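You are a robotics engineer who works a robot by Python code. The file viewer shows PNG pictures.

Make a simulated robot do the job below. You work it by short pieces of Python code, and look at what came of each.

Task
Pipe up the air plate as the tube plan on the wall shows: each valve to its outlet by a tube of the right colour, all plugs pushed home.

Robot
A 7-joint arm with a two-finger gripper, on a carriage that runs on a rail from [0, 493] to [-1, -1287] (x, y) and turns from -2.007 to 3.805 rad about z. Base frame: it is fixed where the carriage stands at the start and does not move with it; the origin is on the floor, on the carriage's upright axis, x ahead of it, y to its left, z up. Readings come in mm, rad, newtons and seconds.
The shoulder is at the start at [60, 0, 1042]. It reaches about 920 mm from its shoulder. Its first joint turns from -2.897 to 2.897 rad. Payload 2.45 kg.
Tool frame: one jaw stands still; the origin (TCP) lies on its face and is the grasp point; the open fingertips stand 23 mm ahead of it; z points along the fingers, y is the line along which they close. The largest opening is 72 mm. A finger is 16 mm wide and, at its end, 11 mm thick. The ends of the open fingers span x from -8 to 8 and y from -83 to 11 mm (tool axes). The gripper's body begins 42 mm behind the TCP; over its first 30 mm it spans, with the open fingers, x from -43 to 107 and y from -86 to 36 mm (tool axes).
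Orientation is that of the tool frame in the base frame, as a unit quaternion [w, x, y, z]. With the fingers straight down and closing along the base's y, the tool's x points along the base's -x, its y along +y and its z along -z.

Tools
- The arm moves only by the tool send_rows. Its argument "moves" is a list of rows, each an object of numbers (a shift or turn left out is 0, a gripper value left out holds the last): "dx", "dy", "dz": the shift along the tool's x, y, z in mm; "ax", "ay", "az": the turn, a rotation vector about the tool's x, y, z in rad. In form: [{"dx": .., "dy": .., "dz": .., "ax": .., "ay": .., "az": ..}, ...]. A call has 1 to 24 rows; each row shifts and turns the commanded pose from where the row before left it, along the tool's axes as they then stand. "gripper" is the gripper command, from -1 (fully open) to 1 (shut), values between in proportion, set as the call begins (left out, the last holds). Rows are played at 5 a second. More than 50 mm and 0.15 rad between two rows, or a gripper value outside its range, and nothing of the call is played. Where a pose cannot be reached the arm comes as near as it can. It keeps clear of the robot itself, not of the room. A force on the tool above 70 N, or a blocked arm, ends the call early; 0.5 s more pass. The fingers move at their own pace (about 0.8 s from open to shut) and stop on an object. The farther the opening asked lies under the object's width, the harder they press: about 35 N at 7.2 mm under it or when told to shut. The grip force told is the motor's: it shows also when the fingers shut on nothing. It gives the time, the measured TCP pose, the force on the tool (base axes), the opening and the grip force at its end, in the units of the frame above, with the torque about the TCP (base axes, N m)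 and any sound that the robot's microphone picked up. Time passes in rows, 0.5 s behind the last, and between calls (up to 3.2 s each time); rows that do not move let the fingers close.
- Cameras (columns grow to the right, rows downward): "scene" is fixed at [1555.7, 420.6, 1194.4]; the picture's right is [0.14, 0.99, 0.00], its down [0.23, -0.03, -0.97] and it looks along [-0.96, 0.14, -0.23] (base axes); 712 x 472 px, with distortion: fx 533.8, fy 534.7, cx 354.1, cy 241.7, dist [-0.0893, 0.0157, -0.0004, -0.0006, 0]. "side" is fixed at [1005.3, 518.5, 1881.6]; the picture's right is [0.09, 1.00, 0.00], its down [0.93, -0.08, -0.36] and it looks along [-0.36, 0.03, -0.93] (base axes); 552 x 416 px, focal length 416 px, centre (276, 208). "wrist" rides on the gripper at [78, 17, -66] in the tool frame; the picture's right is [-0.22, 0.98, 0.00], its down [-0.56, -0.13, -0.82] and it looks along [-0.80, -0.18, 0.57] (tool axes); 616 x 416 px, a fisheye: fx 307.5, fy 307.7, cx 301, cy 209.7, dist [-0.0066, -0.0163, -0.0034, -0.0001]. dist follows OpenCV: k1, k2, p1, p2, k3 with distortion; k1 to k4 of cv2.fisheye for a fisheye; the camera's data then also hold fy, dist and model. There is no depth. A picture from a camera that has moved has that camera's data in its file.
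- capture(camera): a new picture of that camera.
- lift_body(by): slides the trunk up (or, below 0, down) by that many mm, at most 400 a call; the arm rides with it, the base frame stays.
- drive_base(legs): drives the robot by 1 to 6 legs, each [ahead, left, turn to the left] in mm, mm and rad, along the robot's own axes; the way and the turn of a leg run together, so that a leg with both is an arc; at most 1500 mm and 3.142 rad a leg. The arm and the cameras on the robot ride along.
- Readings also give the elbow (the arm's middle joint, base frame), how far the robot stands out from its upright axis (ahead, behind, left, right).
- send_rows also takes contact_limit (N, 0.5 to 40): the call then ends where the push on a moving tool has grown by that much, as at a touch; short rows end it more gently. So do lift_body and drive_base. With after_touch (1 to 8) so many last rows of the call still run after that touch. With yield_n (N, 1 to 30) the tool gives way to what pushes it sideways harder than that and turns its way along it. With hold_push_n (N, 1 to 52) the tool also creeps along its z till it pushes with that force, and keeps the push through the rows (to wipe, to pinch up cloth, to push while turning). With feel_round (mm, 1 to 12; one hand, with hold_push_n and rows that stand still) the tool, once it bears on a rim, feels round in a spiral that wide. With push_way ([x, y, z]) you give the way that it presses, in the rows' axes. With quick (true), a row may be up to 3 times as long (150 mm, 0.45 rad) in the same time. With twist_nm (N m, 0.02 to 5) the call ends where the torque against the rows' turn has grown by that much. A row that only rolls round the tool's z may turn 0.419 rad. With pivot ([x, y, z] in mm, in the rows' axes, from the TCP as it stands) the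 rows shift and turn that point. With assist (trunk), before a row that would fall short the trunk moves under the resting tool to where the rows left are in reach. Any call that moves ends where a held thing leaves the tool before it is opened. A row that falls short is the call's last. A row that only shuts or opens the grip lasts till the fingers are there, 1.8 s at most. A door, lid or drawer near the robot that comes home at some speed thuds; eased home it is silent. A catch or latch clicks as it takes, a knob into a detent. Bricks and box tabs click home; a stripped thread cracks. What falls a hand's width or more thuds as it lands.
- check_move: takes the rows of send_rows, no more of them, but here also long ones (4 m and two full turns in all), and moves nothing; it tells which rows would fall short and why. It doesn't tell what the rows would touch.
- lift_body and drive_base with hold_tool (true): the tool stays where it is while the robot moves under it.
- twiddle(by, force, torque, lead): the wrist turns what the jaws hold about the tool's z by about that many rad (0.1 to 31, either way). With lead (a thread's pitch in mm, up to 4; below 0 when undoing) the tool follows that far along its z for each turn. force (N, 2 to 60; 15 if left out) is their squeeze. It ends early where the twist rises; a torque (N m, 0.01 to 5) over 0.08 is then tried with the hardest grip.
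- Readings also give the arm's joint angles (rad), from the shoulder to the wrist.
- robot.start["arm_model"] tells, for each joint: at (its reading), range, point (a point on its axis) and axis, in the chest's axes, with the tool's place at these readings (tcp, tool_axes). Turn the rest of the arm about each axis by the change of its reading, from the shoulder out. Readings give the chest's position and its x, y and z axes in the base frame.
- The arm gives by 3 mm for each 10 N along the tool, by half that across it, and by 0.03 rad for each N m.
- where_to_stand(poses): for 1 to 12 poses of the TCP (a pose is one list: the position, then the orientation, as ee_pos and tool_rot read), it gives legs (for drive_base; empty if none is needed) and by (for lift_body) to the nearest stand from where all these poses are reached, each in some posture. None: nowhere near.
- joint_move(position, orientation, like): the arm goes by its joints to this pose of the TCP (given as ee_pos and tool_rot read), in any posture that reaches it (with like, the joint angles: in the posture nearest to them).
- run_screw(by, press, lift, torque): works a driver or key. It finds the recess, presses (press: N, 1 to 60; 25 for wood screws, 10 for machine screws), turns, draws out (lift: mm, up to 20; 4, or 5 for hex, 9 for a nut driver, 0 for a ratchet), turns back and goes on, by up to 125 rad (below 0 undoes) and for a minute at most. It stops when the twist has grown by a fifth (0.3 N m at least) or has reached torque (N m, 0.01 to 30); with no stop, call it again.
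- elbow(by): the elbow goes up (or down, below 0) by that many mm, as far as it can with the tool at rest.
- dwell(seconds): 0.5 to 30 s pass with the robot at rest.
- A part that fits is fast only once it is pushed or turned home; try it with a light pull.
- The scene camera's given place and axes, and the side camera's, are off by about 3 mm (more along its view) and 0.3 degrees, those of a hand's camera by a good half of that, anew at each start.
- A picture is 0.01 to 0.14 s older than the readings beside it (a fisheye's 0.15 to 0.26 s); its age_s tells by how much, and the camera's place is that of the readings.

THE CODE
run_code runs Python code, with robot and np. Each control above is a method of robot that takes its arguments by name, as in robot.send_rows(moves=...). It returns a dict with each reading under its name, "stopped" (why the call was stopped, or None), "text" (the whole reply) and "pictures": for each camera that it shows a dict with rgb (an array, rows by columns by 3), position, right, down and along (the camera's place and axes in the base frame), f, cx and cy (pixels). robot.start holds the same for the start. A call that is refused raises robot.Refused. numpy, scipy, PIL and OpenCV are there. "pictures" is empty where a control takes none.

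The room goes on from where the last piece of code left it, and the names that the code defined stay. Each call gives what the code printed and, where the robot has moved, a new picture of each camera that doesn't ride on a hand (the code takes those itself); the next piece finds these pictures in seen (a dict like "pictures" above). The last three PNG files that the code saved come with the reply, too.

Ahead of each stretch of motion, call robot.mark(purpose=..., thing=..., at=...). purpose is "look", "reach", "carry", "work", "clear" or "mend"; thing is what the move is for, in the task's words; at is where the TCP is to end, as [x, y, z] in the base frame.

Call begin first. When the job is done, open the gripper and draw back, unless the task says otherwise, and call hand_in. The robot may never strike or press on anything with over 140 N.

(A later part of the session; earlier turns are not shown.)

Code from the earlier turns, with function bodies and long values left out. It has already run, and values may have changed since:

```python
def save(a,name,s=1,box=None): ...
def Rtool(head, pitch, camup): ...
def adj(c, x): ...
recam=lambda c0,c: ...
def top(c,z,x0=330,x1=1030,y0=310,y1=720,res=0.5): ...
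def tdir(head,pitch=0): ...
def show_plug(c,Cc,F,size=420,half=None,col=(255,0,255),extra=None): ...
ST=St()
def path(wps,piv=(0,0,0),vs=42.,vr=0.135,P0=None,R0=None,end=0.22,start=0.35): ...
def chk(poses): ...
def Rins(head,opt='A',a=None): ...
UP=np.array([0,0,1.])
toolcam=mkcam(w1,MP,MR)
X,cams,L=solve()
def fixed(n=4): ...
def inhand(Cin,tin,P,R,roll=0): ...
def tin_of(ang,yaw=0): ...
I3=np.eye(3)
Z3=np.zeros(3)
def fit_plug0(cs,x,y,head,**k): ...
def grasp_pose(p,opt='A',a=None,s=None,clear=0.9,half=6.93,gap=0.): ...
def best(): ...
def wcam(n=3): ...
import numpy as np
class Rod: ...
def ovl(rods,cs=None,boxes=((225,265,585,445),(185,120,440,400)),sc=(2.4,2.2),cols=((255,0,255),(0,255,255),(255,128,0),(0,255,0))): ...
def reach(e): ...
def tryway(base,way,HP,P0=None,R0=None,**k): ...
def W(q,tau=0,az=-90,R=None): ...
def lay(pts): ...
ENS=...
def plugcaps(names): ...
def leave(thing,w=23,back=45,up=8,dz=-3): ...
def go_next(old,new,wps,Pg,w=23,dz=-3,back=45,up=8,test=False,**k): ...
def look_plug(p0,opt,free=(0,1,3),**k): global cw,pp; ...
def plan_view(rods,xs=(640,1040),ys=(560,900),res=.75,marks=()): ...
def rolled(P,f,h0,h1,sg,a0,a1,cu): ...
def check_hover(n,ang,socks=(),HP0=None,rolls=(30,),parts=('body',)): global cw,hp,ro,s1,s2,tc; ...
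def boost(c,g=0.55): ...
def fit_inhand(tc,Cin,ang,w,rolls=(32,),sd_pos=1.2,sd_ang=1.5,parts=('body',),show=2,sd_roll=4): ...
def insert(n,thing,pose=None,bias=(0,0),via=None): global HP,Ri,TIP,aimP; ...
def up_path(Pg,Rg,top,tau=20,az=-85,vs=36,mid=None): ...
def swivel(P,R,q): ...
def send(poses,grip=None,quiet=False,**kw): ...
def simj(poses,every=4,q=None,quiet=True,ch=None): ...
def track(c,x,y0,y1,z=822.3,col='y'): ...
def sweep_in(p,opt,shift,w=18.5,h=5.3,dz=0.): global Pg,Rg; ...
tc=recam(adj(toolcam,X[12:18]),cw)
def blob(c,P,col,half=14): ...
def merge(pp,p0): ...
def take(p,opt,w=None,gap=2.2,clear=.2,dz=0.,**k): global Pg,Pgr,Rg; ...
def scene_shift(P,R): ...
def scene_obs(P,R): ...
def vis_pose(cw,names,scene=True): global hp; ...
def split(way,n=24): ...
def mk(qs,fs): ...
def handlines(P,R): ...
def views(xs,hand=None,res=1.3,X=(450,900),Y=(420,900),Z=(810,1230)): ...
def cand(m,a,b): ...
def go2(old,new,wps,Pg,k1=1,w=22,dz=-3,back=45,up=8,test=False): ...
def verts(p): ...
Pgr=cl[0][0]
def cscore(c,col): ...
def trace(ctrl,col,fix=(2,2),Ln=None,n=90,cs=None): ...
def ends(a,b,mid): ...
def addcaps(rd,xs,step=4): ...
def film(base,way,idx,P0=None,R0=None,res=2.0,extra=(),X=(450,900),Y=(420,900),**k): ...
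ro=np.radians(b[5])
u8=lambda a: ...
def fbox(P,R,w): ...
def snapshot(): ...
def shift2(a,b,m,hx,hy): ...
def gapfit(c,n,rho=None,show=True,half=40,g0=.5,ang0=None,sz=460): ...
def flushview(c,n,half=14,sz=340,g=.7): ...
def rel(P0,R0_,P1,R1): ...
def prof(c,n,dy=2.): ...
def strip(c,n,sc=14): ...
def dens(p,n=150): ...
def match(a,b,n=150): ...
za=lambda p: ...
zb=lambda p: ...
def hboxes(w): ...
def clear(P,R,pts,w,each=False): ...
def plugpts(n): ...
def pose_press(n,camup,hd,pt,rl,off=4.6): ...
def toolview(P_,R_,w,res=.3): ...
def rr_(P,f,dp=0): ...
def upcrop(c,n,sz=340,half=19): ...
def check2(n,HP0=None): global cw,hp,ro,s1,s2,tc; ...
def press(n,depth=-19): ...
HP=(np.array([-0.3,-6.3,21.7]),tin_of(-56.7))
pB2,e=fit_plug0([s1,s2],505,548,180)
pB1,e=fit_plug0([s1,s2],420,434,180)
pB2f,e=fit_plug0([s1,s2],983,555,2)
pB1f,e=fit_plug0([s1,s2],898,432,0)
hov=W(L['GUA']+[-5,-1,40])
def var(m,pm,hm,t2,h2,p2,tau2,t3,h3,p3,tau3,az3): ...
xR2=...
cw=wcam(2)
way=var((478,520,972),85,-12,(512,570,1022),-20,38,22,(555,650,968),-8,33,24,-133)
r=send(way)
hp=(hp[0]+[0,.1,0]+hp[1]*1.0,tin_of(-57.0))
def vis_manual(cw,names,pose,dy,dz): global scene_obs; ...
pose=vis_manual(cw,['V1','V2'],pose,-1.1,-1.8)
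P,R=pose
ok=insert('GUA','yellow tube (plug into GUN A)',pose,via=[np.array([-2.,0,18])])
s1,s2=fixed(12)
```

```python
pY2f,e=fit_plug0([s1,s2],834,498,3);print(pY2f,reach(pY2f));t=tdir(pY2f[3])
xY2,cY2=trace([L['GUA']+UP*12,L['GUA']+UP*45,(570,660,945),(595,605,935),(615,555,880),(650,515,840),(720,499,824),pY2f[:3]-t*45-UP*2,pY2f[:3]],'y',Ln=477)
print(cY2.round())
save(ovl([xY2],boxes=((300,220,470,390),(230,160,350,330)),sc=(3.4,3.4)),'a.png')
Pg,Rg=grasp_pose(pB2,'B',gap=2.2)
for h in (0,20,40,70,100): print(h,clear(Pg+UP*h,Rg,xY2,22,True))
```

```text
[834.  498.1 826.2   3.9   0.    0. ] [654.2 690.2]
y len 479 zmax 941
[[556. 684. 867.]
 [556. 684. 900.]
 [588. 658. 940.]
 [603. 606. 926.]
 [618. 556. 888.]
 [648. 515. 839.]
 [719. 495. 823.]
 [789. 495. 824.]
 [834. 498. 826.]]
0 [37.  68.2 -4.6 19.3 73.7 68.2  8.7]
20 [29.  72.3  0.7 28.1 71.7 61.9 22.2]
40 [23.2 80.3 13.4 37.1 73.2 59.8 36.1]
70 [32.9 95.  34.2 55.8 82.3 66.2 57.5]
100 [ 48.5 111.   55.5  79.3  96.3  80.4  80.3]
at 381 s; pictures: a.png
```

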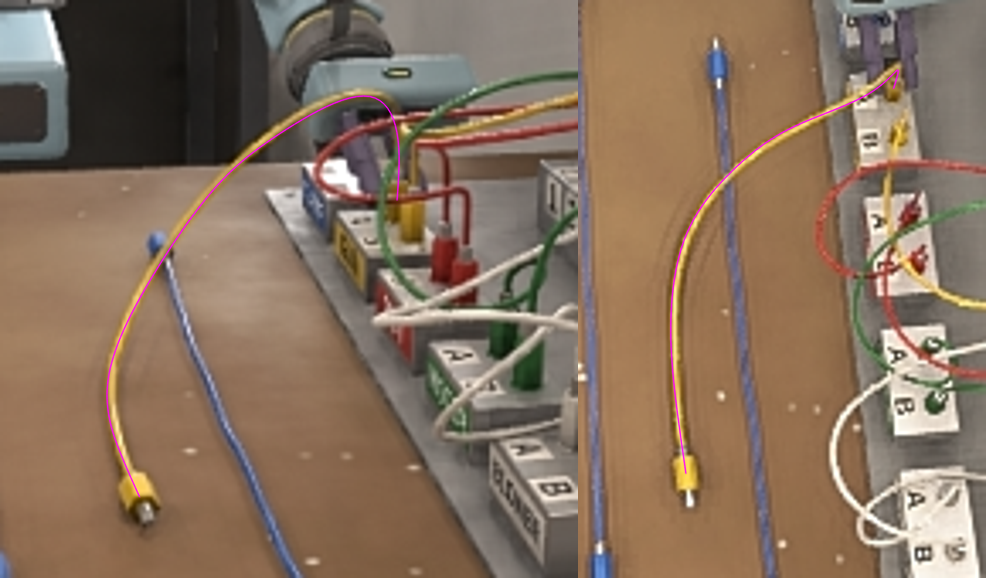

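```python
pq=pB2.copy();pq[3]=172.5;Pg,Rg=grasp_pose(pq,'B',gap=2.2);print([clear(Pg+UP*h,Rg,xY2,22).round() for h in (0,20,40)])
Pg,Rg=grasp_pose(pq,'B');Ri=Rins(6,'B',56.7);hov=W(L['CLB']+[-5,-1,35])
base=[Rod(lay([pB2[:2],(660,547),(820,551),pB2f[:2]]),**k) for k in ENS]
for b in base: b.caps=plugcaps(['GUA','GUB','POA'])
C_={};ims=[];q0=[0.2,1.3,1.15,1.6,-1.2,1.65,-2.5]
for i,a_ in enumerate([((455,550,915),88,-10,(425,590,935),-15,48,15,(475,660,925),-4,35,18,-125),
                       ((450,545,920),88,-10,(415,570,950),-15,46,15,(478,650,935),-4,34,22,-130),
                       ((460,550,915),88,-10,(440,590,930),-15,46,15,(482,660,920),-4,34,20,-130),
                       ((460,545,930),88,-10,(430,575,975),-18,44,18,(485,650,950),-6,34,22,-130)]):
    w_=var(*a_);C_[i]=w_;print(a_,len(w_));o=simj(w_,q=q0);print('   lowest',min(min(cs[:,2].min() for cs in handlines(*p_)[:3]) for p_ in w_[5:]).round())
    ext=w_+path([W(L['CLB']+[0,0,-12])],P0=hov[0],R0=hov[1],vs=20)
    rs=[];mx=[]
    for b in base:
        rec=[];rs.append(b.copy().run(ext,Pg,Rg,HP,rec=rec));h_=[]
        for x in rec:
            x=dens(x,120);D=np.linalg.norm(x[:,None,:2]-xY2[None,:,:2],axis=2);i_,j_=np.unravel_index(D.argmin(),D.shape)
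            if D.min()<5: h_.append(x[i_,2]-xY2[j_,2])
        mx.append(round(max(h_)))
    print('   ',' | '.join('%.0f %.0f z%.0f h%.0f p%.0f r%.0f/%.0f'%(*r_.end(),*reach(r_.end())) for r_ in rs),'lifts yellow by',mx)
    ims.append(plan_view([r_.x for r_ in rs]+[xY2],xs=(450,880),ys=(420,760),res=1.23))
save(np.hstack(ims),'a.png')
```

```text
[np.float64(4.0), np.float64(10.0), np.float64(18.0)]
((455, 550, 915), 88, -10, (425, 590, 935), -15, 48, 15, (475, 660, 925), -4, 35, 18, -125) 18
elbow ymax 465 zmin 1123, mast 229, reach 364..602, step 0.23, qmin [-0.5  0.7  0.7  1.4 -2.7  1.1 -2.5] qmax [ 0.2  1.3  1.2  2.3 -1.2  1.7 -0.7]
   lowest 916.0
    808 543 z824 h15 p0 r640/675 | 810 550 z824 h1 p0 r649/686 | 818 552 z823 h-2 p1 r661/698 lifts yellow by [1, 6, 19]
((450, 545, 920), 88, -10, (415, 570, 950), -15, 46, 15, (478, 650, 935), -4, 34, 22, -130) 19
elbow ymax 467 zmin 1123, mast 228, reach 341..602, step 0.22, qmin [-0.5  0.6  0.6  1.4 -2.8  1.1 -2.5] qmax [ 0.2  1.3  1.2  2.4 -1.2  1.7 -0.6]
   lowest 916.0
    779 539 z824 h23 p0 r613/646 | 788 546 z824 h6 p0 r625/661 | 798 548 z823 h2 p1 r637/673 lifts yellow by [3, 9, 24]
((460, 550, 915), 88, -10, (440, 590, 930), -15, 46, 15, (482, 660, 920), -4, 34, 20, -130) 19
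elbow ymax 472 zmin 1123, mast 227, reach 369..602, step 0.22, qmin [-0.5  0.7  0.6  1.4 -2.7  1.1 -2.5] qmax [ 0.2  1.3  1.2  2.3 -1.2  1.7 -0.6]
   lowest 915.0
    827 540 z824 h-16 p0 r683/717 | 823 551 z824 h-4 p0 r666/703 | 832 553 z823 h-6 p1 r677/714 lifts yellow by [17, 13, 26]
((460, 545, 930), 88, -10, (430, 575, 975), -18, 44, 18, (485, 650, 950), -6, 34, 22, -130) 20
elbow ymax 465 zmin 1122, mast 228, reach 359..602, step 0.20, qmin [-0.5  0.6  0.7  1.4 -2.7  1.1 -2.5] qmax [ 0.2  1.3  1.2  2.4 -1.2  1.7 -0.6]
   lowest 916.0
    772 536 z824 h24 p0 r606/638 | 782 544 z824 h7 p0 r618/654 | 793 547 z823 h3 p1 r632/668 lifts yellow by [21, 25, 38]
at 381 s; pictures: a.png
```

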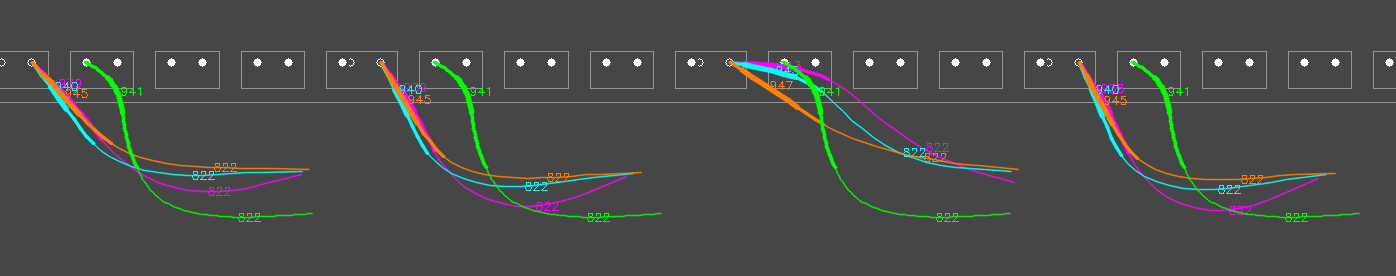

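```python
Pg,Rg=grasp_pose(pq,'B',gap=2.2)
wps=[(np.array([470,625,950.]),Rtool(2,62,True)),(np.array([490,550,940.]),Rtool(-5,104,True)),(Pg+UP*40,Rg)]
dzr=ST.nil[2]-ST.P[2];print(dzr)
rl,Pb=leave('',22,45,8,dzr);w_=path([(Pb,ST.R)]+wps,P0=rl[-1][0],R0=ST.R,vs=46,vr=.145);cl_=[round(clear(*p_,np.vstack([xY2[6:],xR2]),22)) for p_ in w_];print(cl_);simj(w_)
if min(cl_)>8:
    r=go_next('yellow tube','blue tube (near plug)',wps,Pg,w=22,dz=dzr)
    s1,s2=fixed(6);Pg,Rg=look_plug(pB2,'B',free=(0,1,3,5),grow=4)
```

```text
-2.0
[18, 33, 57, 68, 75, 81, 87, 94, 96, 87, 76, 61, 40, 23, 18]
elbow ymax 463 zmin 1169, mast 234, reach 447..600, step 0.21, qmin [-0.4  0.8  0.6  1.4 -2.6  1.  -2.6] qmax [ 0.2  1.2  1.1  2.1 -1.   1.6 -1. ]
15 every row is in reach
t 384.9 P [515.3 536.4 884.4] err [-0.4 -1.7 -0.2] [ 5.  2. -4.] F [-0.8, 0.4, 0.1] T [0.0, 0.01, 0.0] w 22.2 0.0 | 
[0.143, 1.222, 1.018, 1.445, -1.028, 1.641, -2.606] [449.4, 274.1, 1163.9]
plug [509.  546.7 826.2 179.7   0.   -1.7] 0.97 off [ 0.4 -0.4 -0.9]
at 385 s; pictures: scene, side, a.png
```

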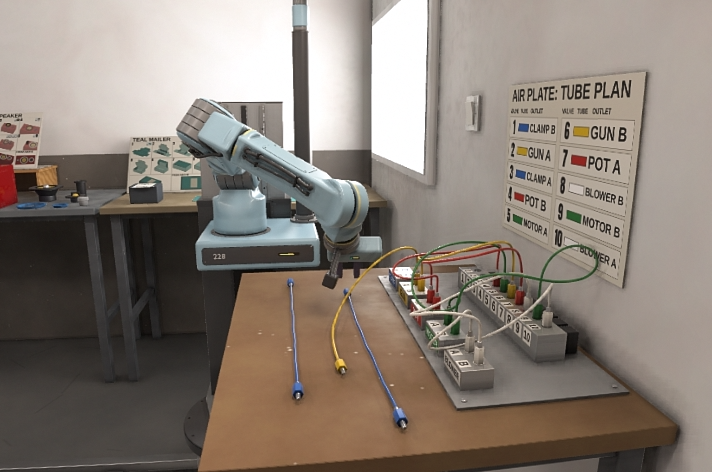

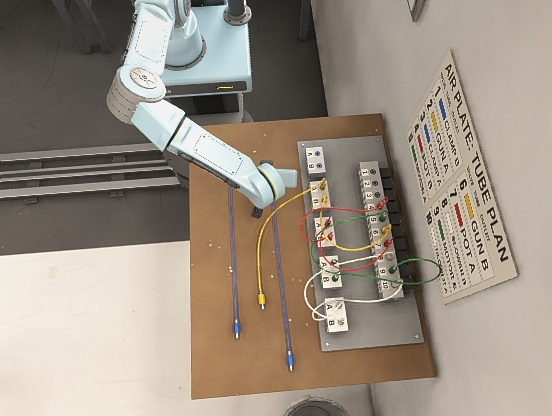

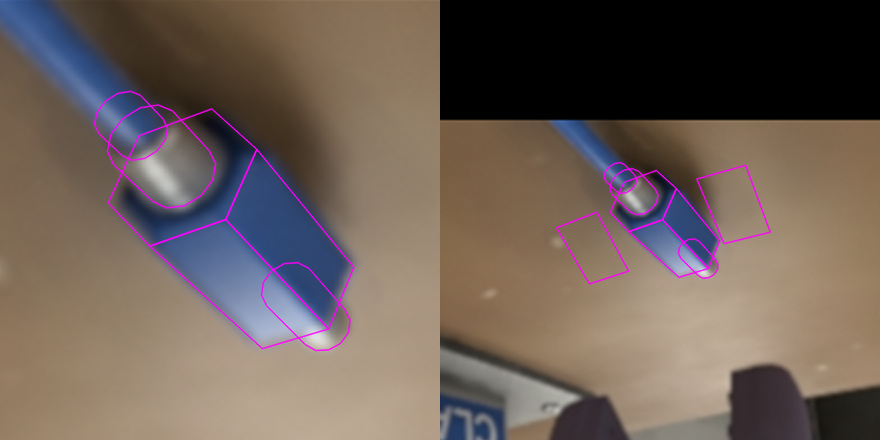

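```python
q,dz=merge(pp,pB2);q[:3]-=tdir(q[3])*1.2;q[3]=173.5;print(q,dz)
ok=take(q,'B',dz=dz,gap=3.0);print(ok,ST.r['joint angles'])
cw=wcam(2);P,R=best()
res=fit_inhand(recam(adj(toolcam,X[12:18]),cw),HP[0],-56.7,ST.r['gripper_width']-.8,rolls=(31,),parts=('body','fer'),show=2)
save(u8(show_plug(boost(cw),*inhand(res[0][1:4],tin_of(res[0][4]),P,R,np.radians(res[0][5])),440,60)),'a.png')
Pg=Pgr
def var(m,pm,hm,t2,h2,p2,tau2,t3,h3,p3,tau3,az3):
    wp=[(Pg+UP*22+[-8,0,0],Rg),(np.array(m,float),Rtool(hm,pm,True)),W(t2,tau2,-95,R=Rtool(h2,p2,True)),W(t3,tau3,az3,R=Rtool(h3,p3,True)),hov]
    return path(wp,vs=46,vr=.148,end=.15)
way=var((453,548,918),88,-10,(421,580,942),-15,47,15,(476,655,930),-4,35,20,-128);print(len(way),chk(way));simj(way)
print([round(clear(*p_,np.vstack([xY2,xR2]),14)) for p_ in way]);print([round(min(cs[:,2].min() for cs in handlines(*p_))) for p_ in way])
```

```text
[507.1 546.7 826.2 173.5   0.   -1.7] -1.3
t 386.1 P [518.2 533.6 843.8] err [ 0.6 -2.2  0.5] [ 3.  4. -2.] F [-0.9, -1.0, 4.9] T [-0.05, 0.07, 0.0] w 22.2 0.1 | 
t 387.0 P [518.4 537.4 843.8] err [ 0.5 -1.2 -1. ] [ 3.  4. -0.] F [-0.3, 0.2, 0.5] T [0.03, 0.0, 0.0] w 13.6 34.8 | mean force: [0.26, -0.2, 0.87]
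True [0.12, 1.285, 0.979, 1.421, -1.047, 1.597, -2.62]
[[-484.7    2.6   -6.8   21.1  -55.5   37.5    1.5   -3.5]
 [-482.2   -0.9   -6.5   21.4  -56.2   30.4   -0.1   -0.5]]
19 every row is in reach
elbow ymax 487 zmin 1150, mast 218, reach 352..599, step 0.26, qmin [-0.6  0.5  0.5  1.5 -2.6  0.8 -2.6] qmax [ 0.2  1.3  1.   2.4 -1.   1.6 -0.5]
[7, 26, 45, 62, 80, 100, 118, 139, 158, 164, 166, 160, 142, 118, 93, 80, 73, 70, 69]
[836, 860, 871, 878, 884, 894, 906, 920, 934, 946, 954, 955, 952, 947, 930, 922, 915, 910, 908]
at 387 s; pictures: scene, side, a.png
```

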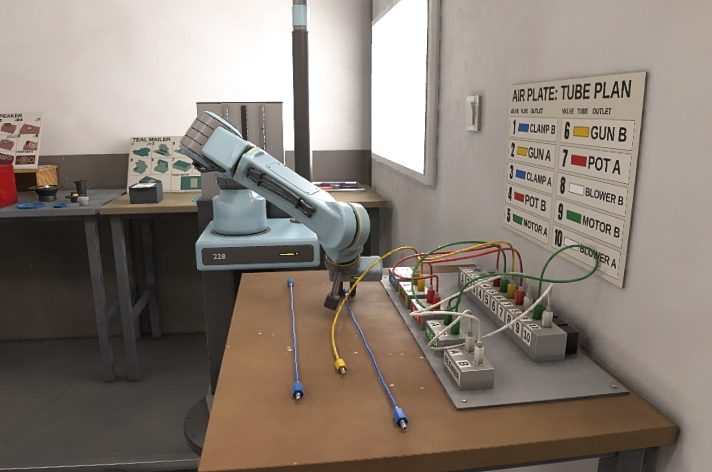

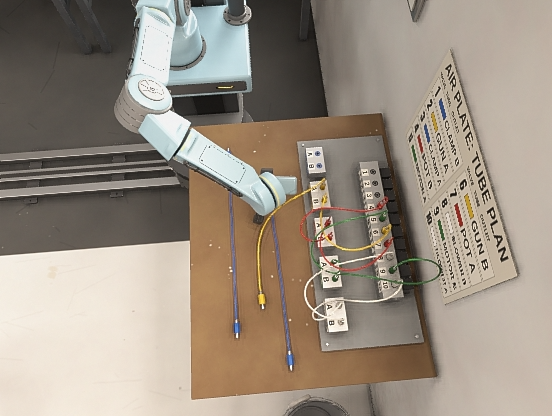

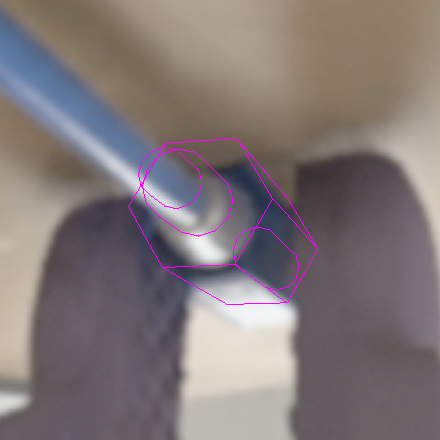

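```python
robot.mark(purpose='carry',thing='blue tube (plug to CLAMP B)',at=[float(v) for v in hov[0]])
r=send(way);print(r['joint angles'],r['elbow'])
check2('CLB',(np.array([-1.,-6.4,21.8]),HP[1]));save(ovl([],boxes=((250,200,560,440),(210,130,410,380)),sc=(2.5,2.4)),'b.png')
```

```text
t 391.2 P [469.2 672.8 926.2] err [ 2.3 -1.9 -1.2] [ 0.  3. -0.] F [-0.6, -0.3, -0.1] T [0.0, 0.0, 0.01] w 13.4 34.5 | 
[-0.536, 0.81, 0.548, 2.082, -2.459, 1.304, -0.93] [322.9, 477.1, 1299.4]
[[-511.7    0.5   -6.4   20.8  -57.5   31.3   -0.1   -1.8]
 [-511.7    0.5   -6.4   20.7  -57.5   31.4   -0.1   -1.8]]
off [ 2. -1. -1.] tip-socket [-3.8 -1.4 36.2] axis [-0.9 -0.1] shoulder below fingers 3.5
at 391 s; pictures: scene, side, a.png, b.png
```

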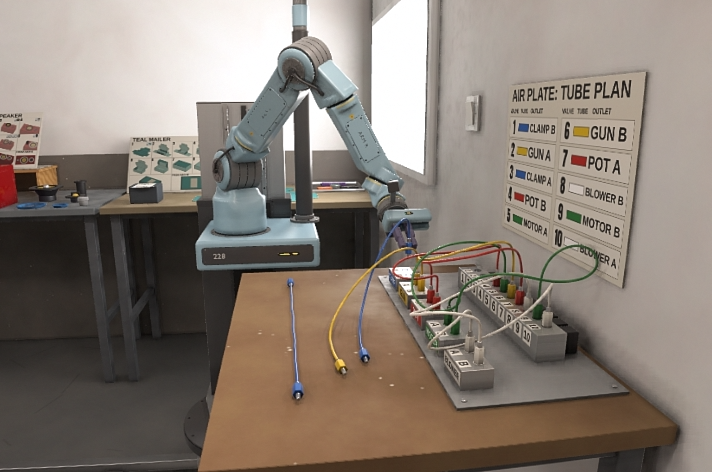

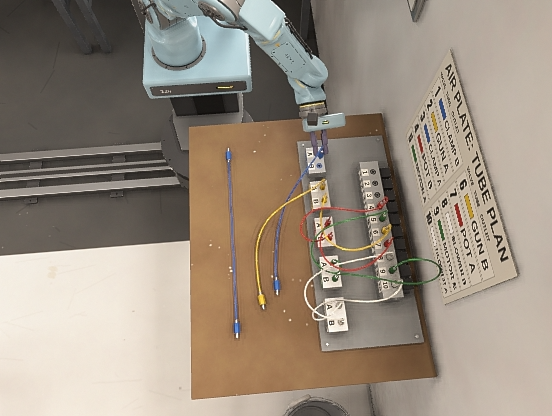

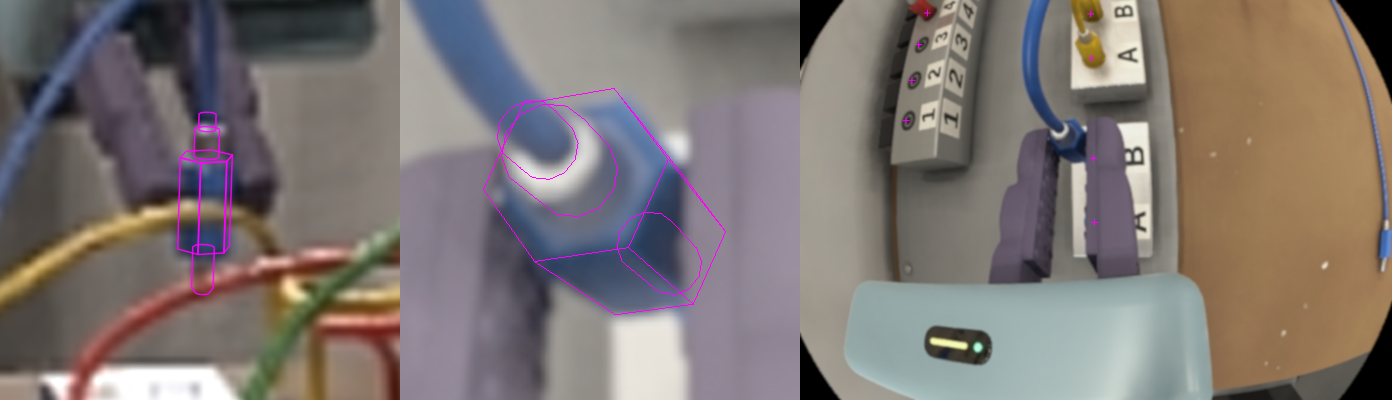

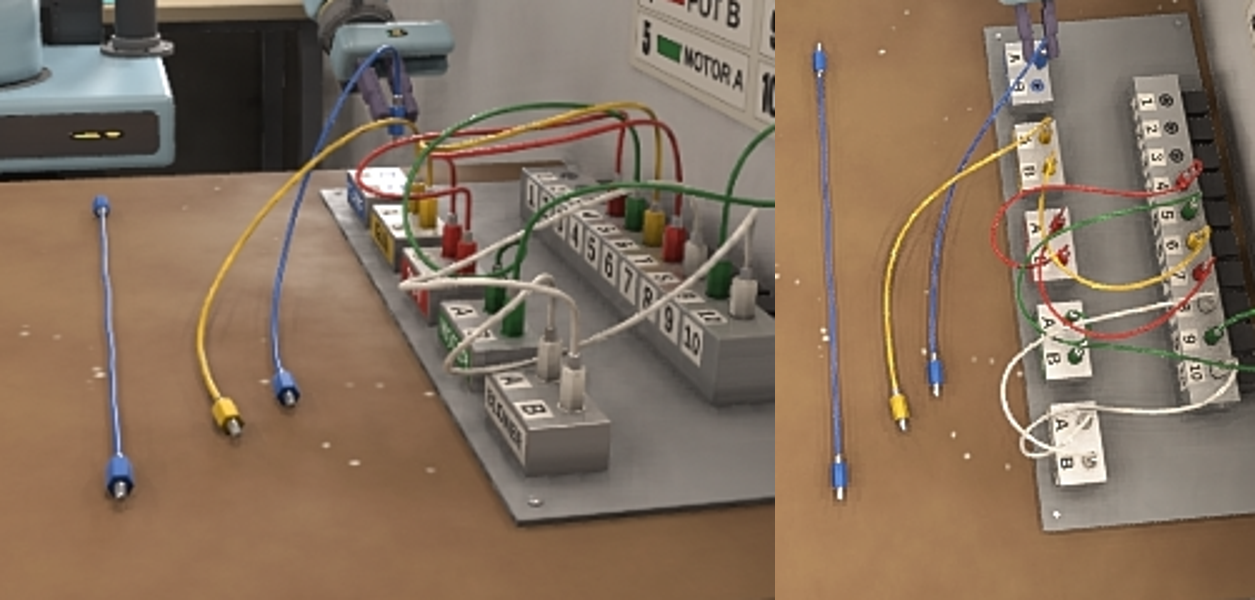

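```python
hp=(hp[0]+hp[1]*1.8,tin_of(-57.0))
pose=vis_pose(cw,['V1','V2','V3'],scene=True)
P,R=pose;print('tip-socket',P+R@(hp[0]+24*hp[1])-L['CLB'],hp)
save(np.hstack([u8(show_plug(boost(s1,.8),*inhand(*hp,P,R,ro),450,18)),u8(show_plug(boost(tc,.6),*inhand(*hp,Z3,I3,ro),450,42)),u8(show_plug(boost(s2,.8),*inhand(*hp,P,R,ro),450,18))]),'c.png')
```

```text
V1 0.16 [-0.5 -3. ] | V2 0.36 [-1.  -3.2] | V3 0.39 [-1.8 -3.8] | scene [-0.4 -0.8]
shift [-0.2  0.1  1. ] [ 6.1 -3.   2.8] axial 1.5
tip-socket [-3.8 -1.1 33.9] (array([-2.3, -6.4, 22.6]), array([-0.8,  0. ,  0.5]))
at 391 s; pictures: c.png
```

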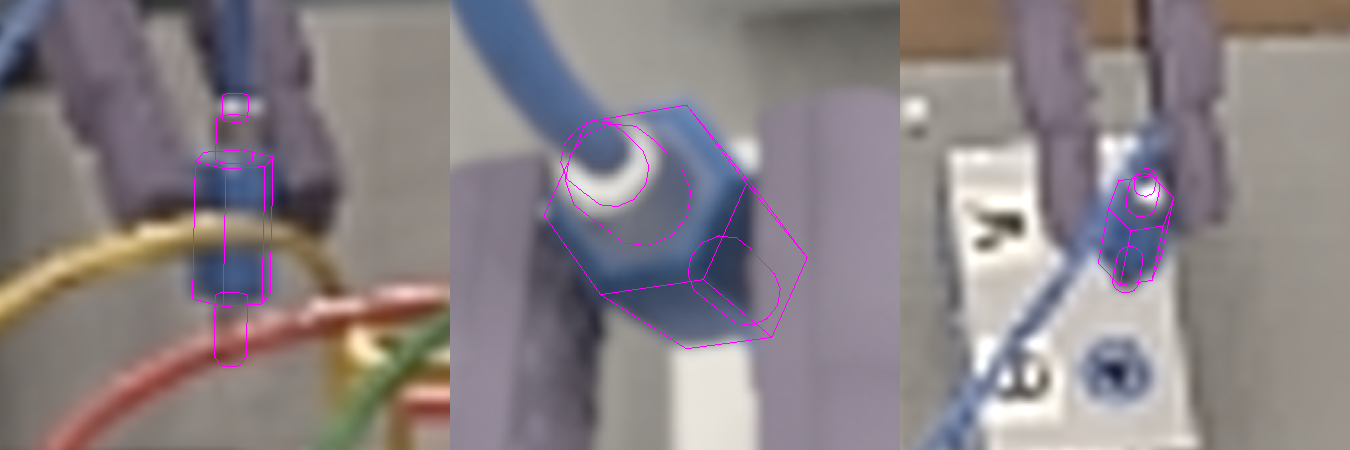

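```python
ok=insert('CLB','blue tube (plug into CLAMP B)',pose,via=[np.array([-1.5,0,18])]);print(ok)
s1,s2=fixed(12);save(np.hstack([strip(s1,n,10) for n in ('CLB','GUA','GUB')]),'a.png');save(top(s2,826),'b.png')
```

```text
t 393.7 P [472.6 675.9 888.8] err [ 2.1 -0.1 -0.1] [-5.  1.  1.] F [0.3, -1.2, 2.0] T [0.02, -0.08, -0.02] w 13.4 35.4 | 
t 394.9 P [471.9 675.6 880.1] err [ 1.4 -0.4  5.6] [ 5. -8. -1.] F [-1.8, -3.5, 17.5] T [0.03, -0.16, -0.06] w 13.4 35.3 | heard: snap
t 395.8 P [472.4 675.8 880.5] err [ 1.9 -0.2 -2.2] [-5. 10. -1.] F [-0.5, -2.5, -4.8] T [-0.11, 0.12, -0.03] w 13.4 35.0 | 
seated at -13.4, under pull -13.0
True
at 396 s; pictures: scene, side, a.png, b.png
```

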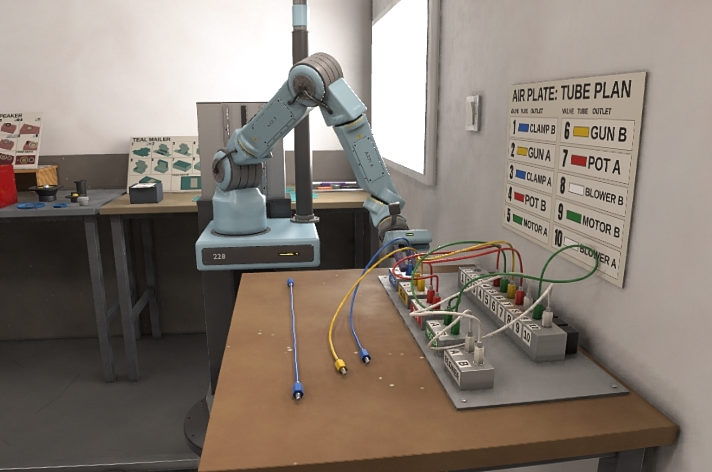

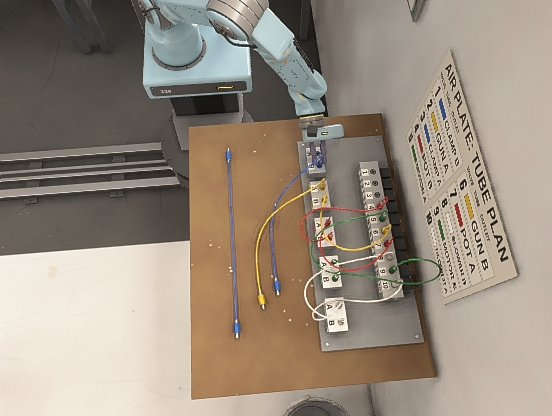

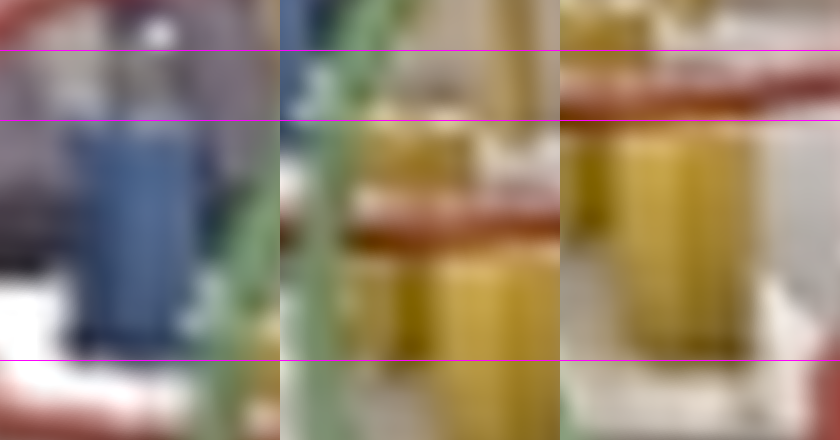

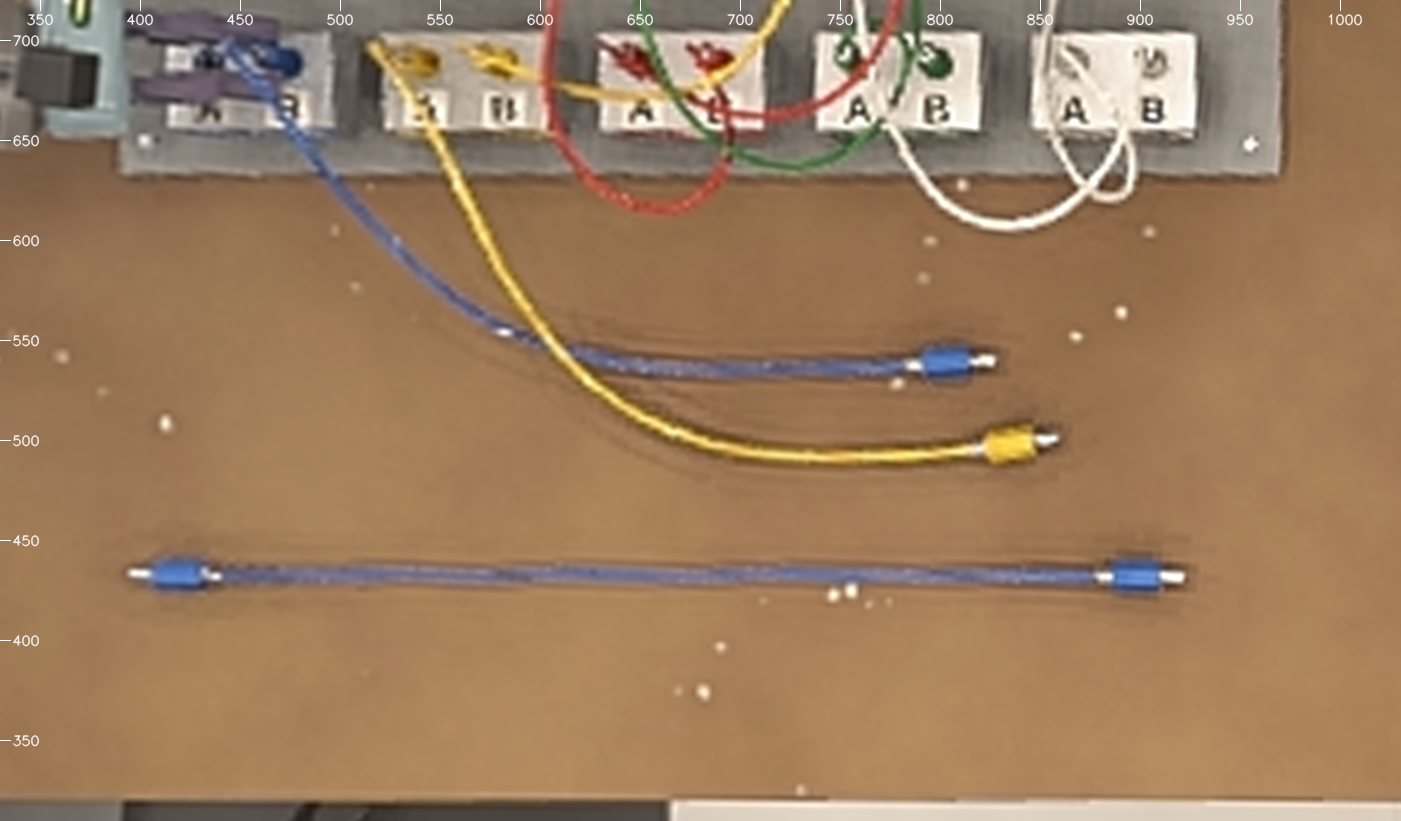

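```python
pB2f,e=fit_plug0([s1,s2],803,540,3);t=tdir(pB2f[3]);print(pB2f)
xB2,cB2=trace([L['CLB']+UP*12,L['CLB']+UP*45,(510,662,945),(548,610,930),(590,563,875),(650,538,832),(720,536,823),pB2f[:3]-t*40-UP*2,pB2f[:3]],'b',Ln=477);print(cB2.round())
pY2f,e=fit_plug0([s1,s2],834,498,6);t=tdir(pY2f[3]);cY2[-1]=pY2f[:3];cY2[-2]=pY2f[:3]-t*45-UP*2;xY2,cY2=trace(cY2,'y',Ln=477)
Pg,Rg=grasp_pose(pB1,'B');hov=W(L['CLA']+[-5,-1,35])
base=[Rod(lay([pB1[:2],(660,433),pB1f[:2]]),**k) for k in ENS]
for b in base: b.caps=plugcaps(['GUA','CLB'])
C_={};ims=[];q0=[0.3,1.1,1.0,1.8,-1.0,1.5,-2.7]
for i,a_ in enumerate([((420,470,950),88,-10,(430,560,985),-18,45,18,(450,650,950),-5,34,20,-125),
                       ((410,470,960),88,-10,(410,560,1005),-18,45,18,(448,650,960),-5,34,20,-125),
                       ((425,480,935),88,-10,(440,570,960),-18,45,18,(452,655,935),-5,34,20,-125),
                       ((420,480,945),88,-10,(425,575,975),-15,48,15,(445,660,940),-3,35,14,-115)]):
    w_=path([(Pg+UP*28,Rg),(np.array(a_[0],float),Rtool(a_[2],a_[1],True)),W(a_[3],a_[6],-95,R=Rtool(a_[4],a_[5],True)),W(a_[7],a_[10],a_[11],R=Rtool(a_[8],a_[9],True)),hov],P0=Pg,R0=Rg,vs=46,vr=.148,end=.15)
    C_[i]=w_;print(a_,len(w_));o=simj(w_,q=q0)
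    ext=w_+path([W(L['CLA']+[0,0,-12])],P0=hov[0],R0=hov[1],vs=20)
    rs=tryway(base,ext,HP,P0=Pg,R0=Rg)
    print('   hand at loose plug clears others by',[round(clear(*grasp_pose(np.r_[r_.end()[:2],826.2,r_.end()[3],0,0],'B'),np.vstack([xY2,xB2]),22)) for r_ in rs])
    ims.append(plan_view([r_.x for r_ in rs]+[xY2,xB2],xs=(400,830),ys=(340,760),res=1.23))
save(np.hstack(ims),'a.png')
```

```text
[803.4 538.7 826.2   3.9   0.    0. ]
b len 465 zmax 944
[[489. 684. 867.]
 [489. 684. 900.]
 [502. 675. 932.]
 [526. 655. 944.]
 [584. 576. 908.]
 [686. 534. 835.]
 [751. 537. 823.]
 [763. 536. 824.]
 [803. 539. 826.]]
y len 479 zmax 939
((420, 470, 950), 88, -10, (430, 560, 985), -18, 45, 18, (450, 650, 950), -5, 34, 20, -125) 19
elbow ymax 496 zmin 1205, mast 214, reach 353..491, step 0.27, qmin [-0.6  0.4  0.5  1.9 -2.6  0.7 -2.6] qmax [ 0.4  1.1  1.1  2.4 -1.   1.6 -0.5]
24 rows; 737 451 z824 h-45 p0 r624/647 | 748 453 z824 h-31 p0 r603/634 | 760 456 z823 h-31 p1 r615/645
   hand at loose plug clears others by [3, -13, -8]
((410, 470, 960), 88, -10, (410, 560, 1005), -18, 45, 18, (448, 650, 960), -5, 34, 20, -125) 19
elbow ymax 493 zmin 1205, mast 215, reach 348..491, step 0.26, qmin [-0.6  0.3  0.5  1.9 -2.6  0.7 -2.6] qmax [ 0.4  1.1  1.1  2.4 -1.   1.6 -0.5]
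24 rows; 717 452 z824 h-66 p0 r661/671 | 725 450 z824 h-23 p0 r567/600 | 742 453 z823 h-26 p1 r590/622
   hand at loose plug clears others by [23, -2, -8]
((425, 480, 935), 88, -10, (440, 570, 960), -18, 45, 18, (452, 655, 935), -5, 34, 20, -125) 19
elbow ymax 502 zmin 1205, mast 211, reach 360..491, step 0.27, qmin [-0.7  0.4  0.5  1.9 -2.6  0.7 -2.6] qmax [ 0.4  1.1  1.   2.3 -1.   1.6 -0.5]
24 rows; 745 456 z824 h-40 p0 r622/648 | 756 459 z824 h-31 p0 r613/644 | 768 461 z823 h-31 p1 r625/656
   hand at loose plug clears others by [3, -6, 0]
((420, 480, 945), 88, -10, (425, 575, 975), -15, 48, 15, (445, 660, 940), -3, 35, 14, -115) 18
elbow ymax 497 zmin 1205, mast 214, reach 363..491, step 0.25, qmin [-0.6  0.4  0.5  1.9 -2.5  0.7 -2.6] qmax [ 0.4  1.1  1.1  2.3 -1.   1.4 -0.6]
23 rows; 742 455 z824 h-41 p0 r622/648 | 753 457 z824 h-31 p0 r610/640 | 763 459 z823 h-31 p1 r620/650
   hand at loose plug clears others by [3, -8, -4]
at 396 s; pictures: a.png
```

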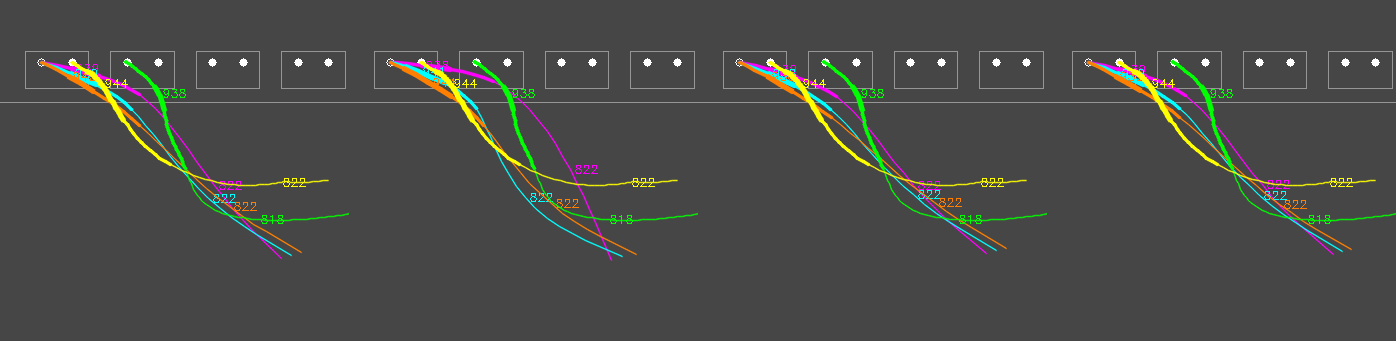

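```python
def var2(a_,P0,R0): return path([(P0+UP*28,R0),(np.array(a_[0],float),Rtool(a_[2],a_[1],True)),W(a_[3],a_[6],-95,R=Rtool(a_[4],a_[5],True)),W(a_[7],a_[10],a_[11],R=Rtool(a_[8],a_[9],True)),hov],P0=P0,R0=R0,vs=46,vr=.148,end=.15)
C_={};ims=[]
for i,a_ in enumerate([((405,460,980),85,-12,(420,550,1045),-22,40,22,(462,640,975),-8,33,25,-130),
                       ((400,460,985),85,-12,(405,550,1060),-22,42,20,(460,640,985),-8,33,25,-130),
                       ((410,460,975),85,-12,(435,545,1035),-24,38,22,(470,635,965),-10,32,26,-130),
                       ((400,460,975),85,-12,(400,555,1030),-20,42,20,(462,640,970),-8,33,27,-135)]):
    w_=var2(a_,Pg,Rg);C_[i]=w_;print(a_,len(w_));o=simj(w_,q=q0)
    ext=w_+path([W(L['CLA']+[0,0,-12])],P0=hov[0],R0=hov[1],vs=20)
    rs=tryway(base,ext,HP,P0=Pg,R0=Rg)
    print('   hand at loose plug clears others by',[round(clear(*grasp_pose(np.r_[r_.end()[:2],826.2,r_.end()[3],0,0],'B'),np.vstack([xY2,xB2]),22)) for r_ in rs])
    ims.append(plan_view([r_.x for r_ in rs]+[xY2,xB2],xs=(400,830),ys=(340,760),res=1.23))
save(np.hstack(ims),'a.png')
```

```text
((405, 460, 980), 85, -12, (420, 550, 1045), -22, 40, 22, (462, 640, 975), -8, 33, 25, -130) 21
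elbow ymax 490 zmin 1205, mast 217, reach 356..491, step 0.27, qmin [-0.6  0.2  0.6  1.9 -2.7  0.7 -2.6] qmax [ 0.4  1.1  1.1  2.4 -1.   1.7 -0.5]
26 rows; 688 419 z824 h-78 p0 r651/655 | 698 445 z824 h-17 p0 r530/564 | 720 448 z823 h-19 p1 r554/588
   hand at loose plug clears others by [3, 28, 8]
((400, 460, 985), 85, -12, (405, 550, 1060), -22, 42, 20, (460, 640, 985), -8, 33, 25, -130) 21
elbow ymax 485 zmin 1205, mast 219, reach 359..491, step 0.31, qmin [-0.6  0.1  0.6  1.9 -2.7  0.7 -2.6] qmax [ 0.4  1.1  1.1  2.4 -1.   1.7 -0.6]
26 rows; 657 421 z824 h-6 p0 r471/506 | 675 447 z824 h-14 p0 r505/540 | 694 450 z823 h-17 p1 r528/562
   hand at loose plug clears others by [61, 27, 24]
((410, 460, 975), 85, -12, (435, 545, 1035), -24, 38, 22, (470, 635, 965), -10, 32, 26, -130) 22
elbow ymax 497 zmin 1205, mast 215, reach 360..491, step 0.25, qmin [-0.6  0.2  0.5  1.9 -2.7  0.7 -2.6] qmax [ 0.4  1.1  1.1  2.4 -1.   1.7 -0.5]
27 rows; 705 445 z824 h-69 p0 r654/663 | 719 444 z824 h-24 p0 r560/592 | 741 446 z823 h-25 p1 r583/616
   hand at loose plug clears others by [17, 1, -11]
((400, 460, 975), 85, -12, (400, 555, 1030), -20, 42, 20, (462, 640, 970), -8, 33, 27, -135) 21
elbow ymax 497 zmin 1205, mast 214, reach 344..491, step 0.26, qmin [-0.6  0.2  0.5  1.9 -2.7  0.7 -2.6] qmax [ 0.4  1.1  1.1  2.4 -1.   1.8 -0.5]
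26 rows; 689 419 z824 h-76 p0 r647/652 | 689 447 z824 h-13 p0 r516/551 | 712 449 z823 h-17 p1 r545/579
   hand at loose plug clears others by [3, 29, 17]
at 396 s; pictures: a.png
```

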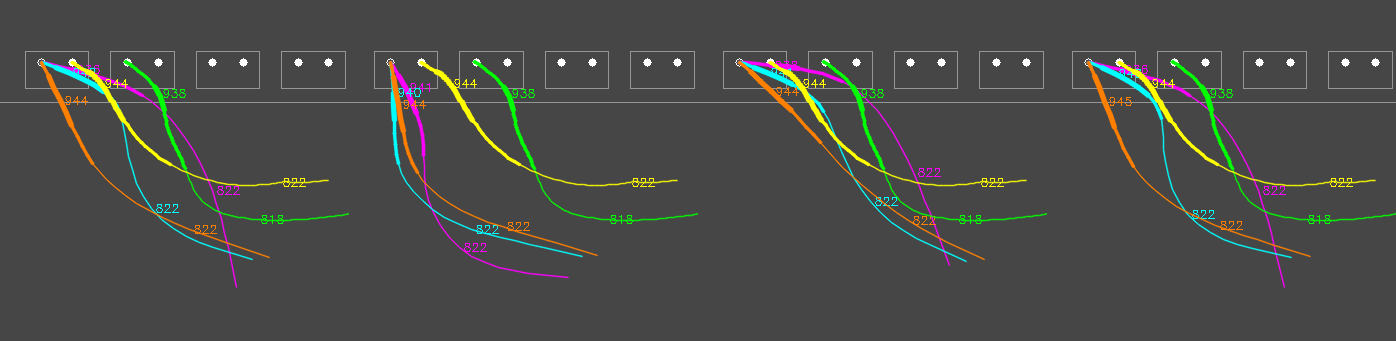

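```python
Pg,Rg=grasp_pose(pB1,'B',gap=2.2)
wps=[(np.array([410,610,950.]),Rtool(0,60,True)),(np.array([415,480,940.]),Rtool(-2,100,True)),(Pg+UP*40,Rg)]
dzr=ST.nil[2]-ST.P[2];print(dzr)
rl,Pb=leave('',22,45,8,dzr);w_=path([(Pb,ST.R)]+wps,P0=rl[-1][0],R0=ST.R,vs=46,vr=.145);cl_=[round(clear(*p_,np.vstack([xY2,xB2[6:]]),22)) for p_ in w_];print(cl_);o=simj(w_)
if min(cl_)>8 and np.abs(np.diff(o[:,:7],axis=0)).max()<.35:
    r=go_next('blue tube','blue tube (near plug)',wps,Pg,w=22,dz=dzr)
    s1,s2=fixed(6);Pg,Rg=look_plug(pB1,'B',free=(0,1,3,5),grow=4)
```

```text
-2.0
[17, 33, 53, 61, 70, 82, 99, 106, 112, 119, 123, 123, 117, 115, 114]
elbow ymax 501 zmin 1229, mast 218, reach 406..490, step 0.23, qmin [-0.6  0.6  0.5  1.9 -2.5  0.8 -2.7] qmax [ 0.4  1.   1.1  2.2 -1.   1.4 -0.9]
15 every row is in reach
t 400.0 P [433.6 423.  883.5] err [ 1.  -0.4 -1.1] [-1.  3.  0.] F [-0.8, -0.3, 0.4] T [-0.02, 0.0, -0.01] w 22.5 0.1 | 
[0.391, 1.059, 0.977, 1.902, -0.984, 1.429, -2.648] [411.1, 188.1, 1225.9]
plug [425.1 429.5 826.2 180.3   0.    0.3] 1.03 off [ 0.8  0.5 -1. ]
at 400 s; pictures: scene, side, a.png
```

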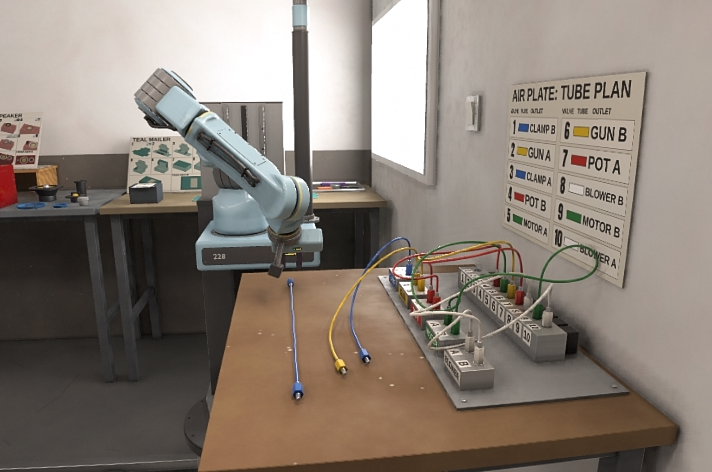

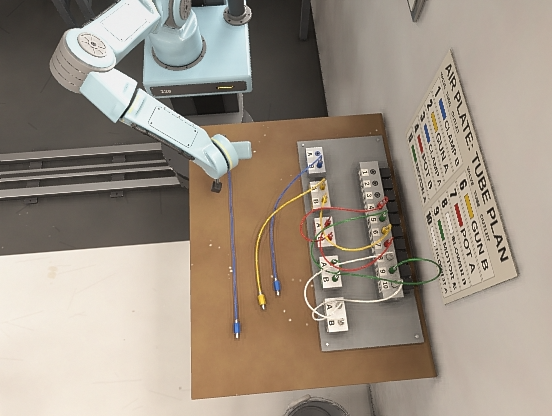

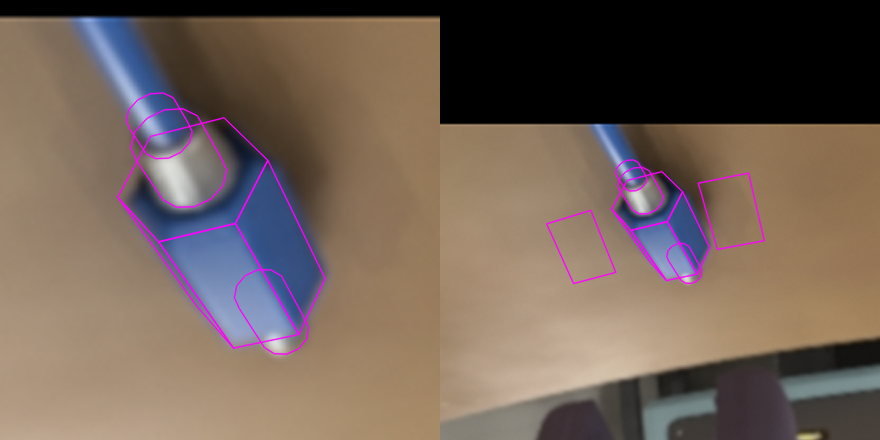

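```python
q,dz=merge(pp,pB1);q[:3]-=tdir(q[3])*1.2;dz=-.8;print(q,dz)
ok=take(q,'B',dz=dz);print(ok,ST.r['joint angles'])
cw=wcam(2);P,R=best()
res=fit_inhand(recam(adj(toolcam,X[12:18]),cw),np.array([-1.,-6.4,21.8]),-56.7,ST.r['gripper_width']-.8,rolls=(31,),parts=('body',),show=3)
save(u8(show_plug(boost(cw),*inhand(res[0][1:4],tin_of(res[0][4]),P,R,np.radians(res[0][5])),440,60)),'a.png')
C_={};ims=[]
for i,a_ in enumerate([((405,470,975),85,-12,(403,555,1055),-22,38,20,(460,640,985),-8,33,25,-132),
                       ((410,475,970),85,-12,(400,565,1050),-22,38,20,(462,638,985),-8,32,26,-135),
                       ((400,460,985),85,-12,(405,550,1060),-22,42,20,(460,640,985),-8,33,25,-130)]):
    w_=var2(a_,ST.P,ST.R);C_[i]=w_;print(a_,len(w_),chk(w_));o=simj(w_);print('   j2 min',o[:,1].min().round(2),'clear',min(round(clear(*p_,np.vstack([xY2,xB2]),14)) for p_ in w_))
    ext=w_+path([W(L['CLA']+[0,0,-12])],P0=hov[0],R0=hov[1],vs=20)
    rs=tryway(base,ext,HP);ims.append(plan_view([r_.x for r_ in rs]+[xY2,xB2],xs=(400,830),ys=(340,760),res=1.23))
save(np.hstack(ims),'b.png')
```

```text
[422.9 429.5 826.2 180.3   0.    0.3] -0.8
t 401.1 P [436.1 419.7 844.8] err [ 1.8 -0.3  0.9] [-1.  1. -6.] F [0.9, 0.4, 2.2] T [0.07, 0.01, -0.05] w 22.5 0.8 | 
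t 402.0 P [435.  421.3 844.5] err [ 0.7 -0.7 -0. ] [-1. -3. -0.] F [-0.1, 0.5, -0.1] T [0.01, -0.01, -0.03] w 13.8 34.1 | mean force: [0.02, 0.38, 0.53]
True [0.374, 1.133, 0.937, 1.892, -1.035, 1.374, -2.618]
[[-431.     3.3   -6.9   20.3  -55.7   34.3    1.1   -4.4]
 [-430.3    2.7   -6.9   20.8  -56.5   34.3    1.1   -3.6]
 [-419.     1.1   -6.9   21.5  -54.9   32.9    0.9   -1.9]]
((405, 470, 975), 85, -12, (403, 555, 1055), -22, 38, 20, (460, 640, 985), -8, 33, 25, -132) 21 every row is in reach
elbow ymax 488 zmin 1206, mast 217, reach 357..492, step 0.29, qmin [-0.6  0.2  0.6  1.9 -2.7  0.8 -2.6] qmax [ 0.4  1.1  1.1  2.4 -1.   1.7 -0.6]
   j2 min 0.16 clear 40
26 rows; 639 442 z824 h9 p0 r452/485 | 671 452 z824 h-12 p0 r500/534 | 690 454 z823 h-16 p1 r524/558
((410, 475, 970), 85, -12, (400, 565, 1050), -22, 38, 20, (462, 638, 985), -8, 32, 26, -135) 22 every row is in reach
elbow ymax 493 zmin 1205, mast 215, reach 359..492, step 0.26, qmin [-0.6  0.2  0.5  1.9 -2.7  0.8 -2.6] qmax [ 0.4  1.1  1.1  2.4 -1.   1.8 -0.6]
   j2 min 0.19 clear 40
27 rows; 637 448 z824 h10 p0 r451/485 | 668 456 z824 h-9 p0 r496/531 | 689 458 z823 h-15 p1 r522/557
((400, 460, 985), 85, -12, (405, 550, 1060), -22, 42, 20, (460, 640, 985), -8, 33, 25, -130) 21 every row is in reach
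elbow ymax 485 zmin 1206, mast 218, reach 359..492, step 0.31, qmin [-0.6  0.1  0.6  1.9 -2.7  0.7 -2.6] qmax [ 0.5  1.1  1.1  2.4 -1.   1.7 -0.6]
   j2 min 0.13 clear 40
26 rows; 657 421 z824 h-6 p0 r472/507 | 675 447 z824 h-14 p0 r505/540 | 694 450 z823 h-17 p1 r528/562
at 402 s; pictures: scene, side, a.png, b.png
```

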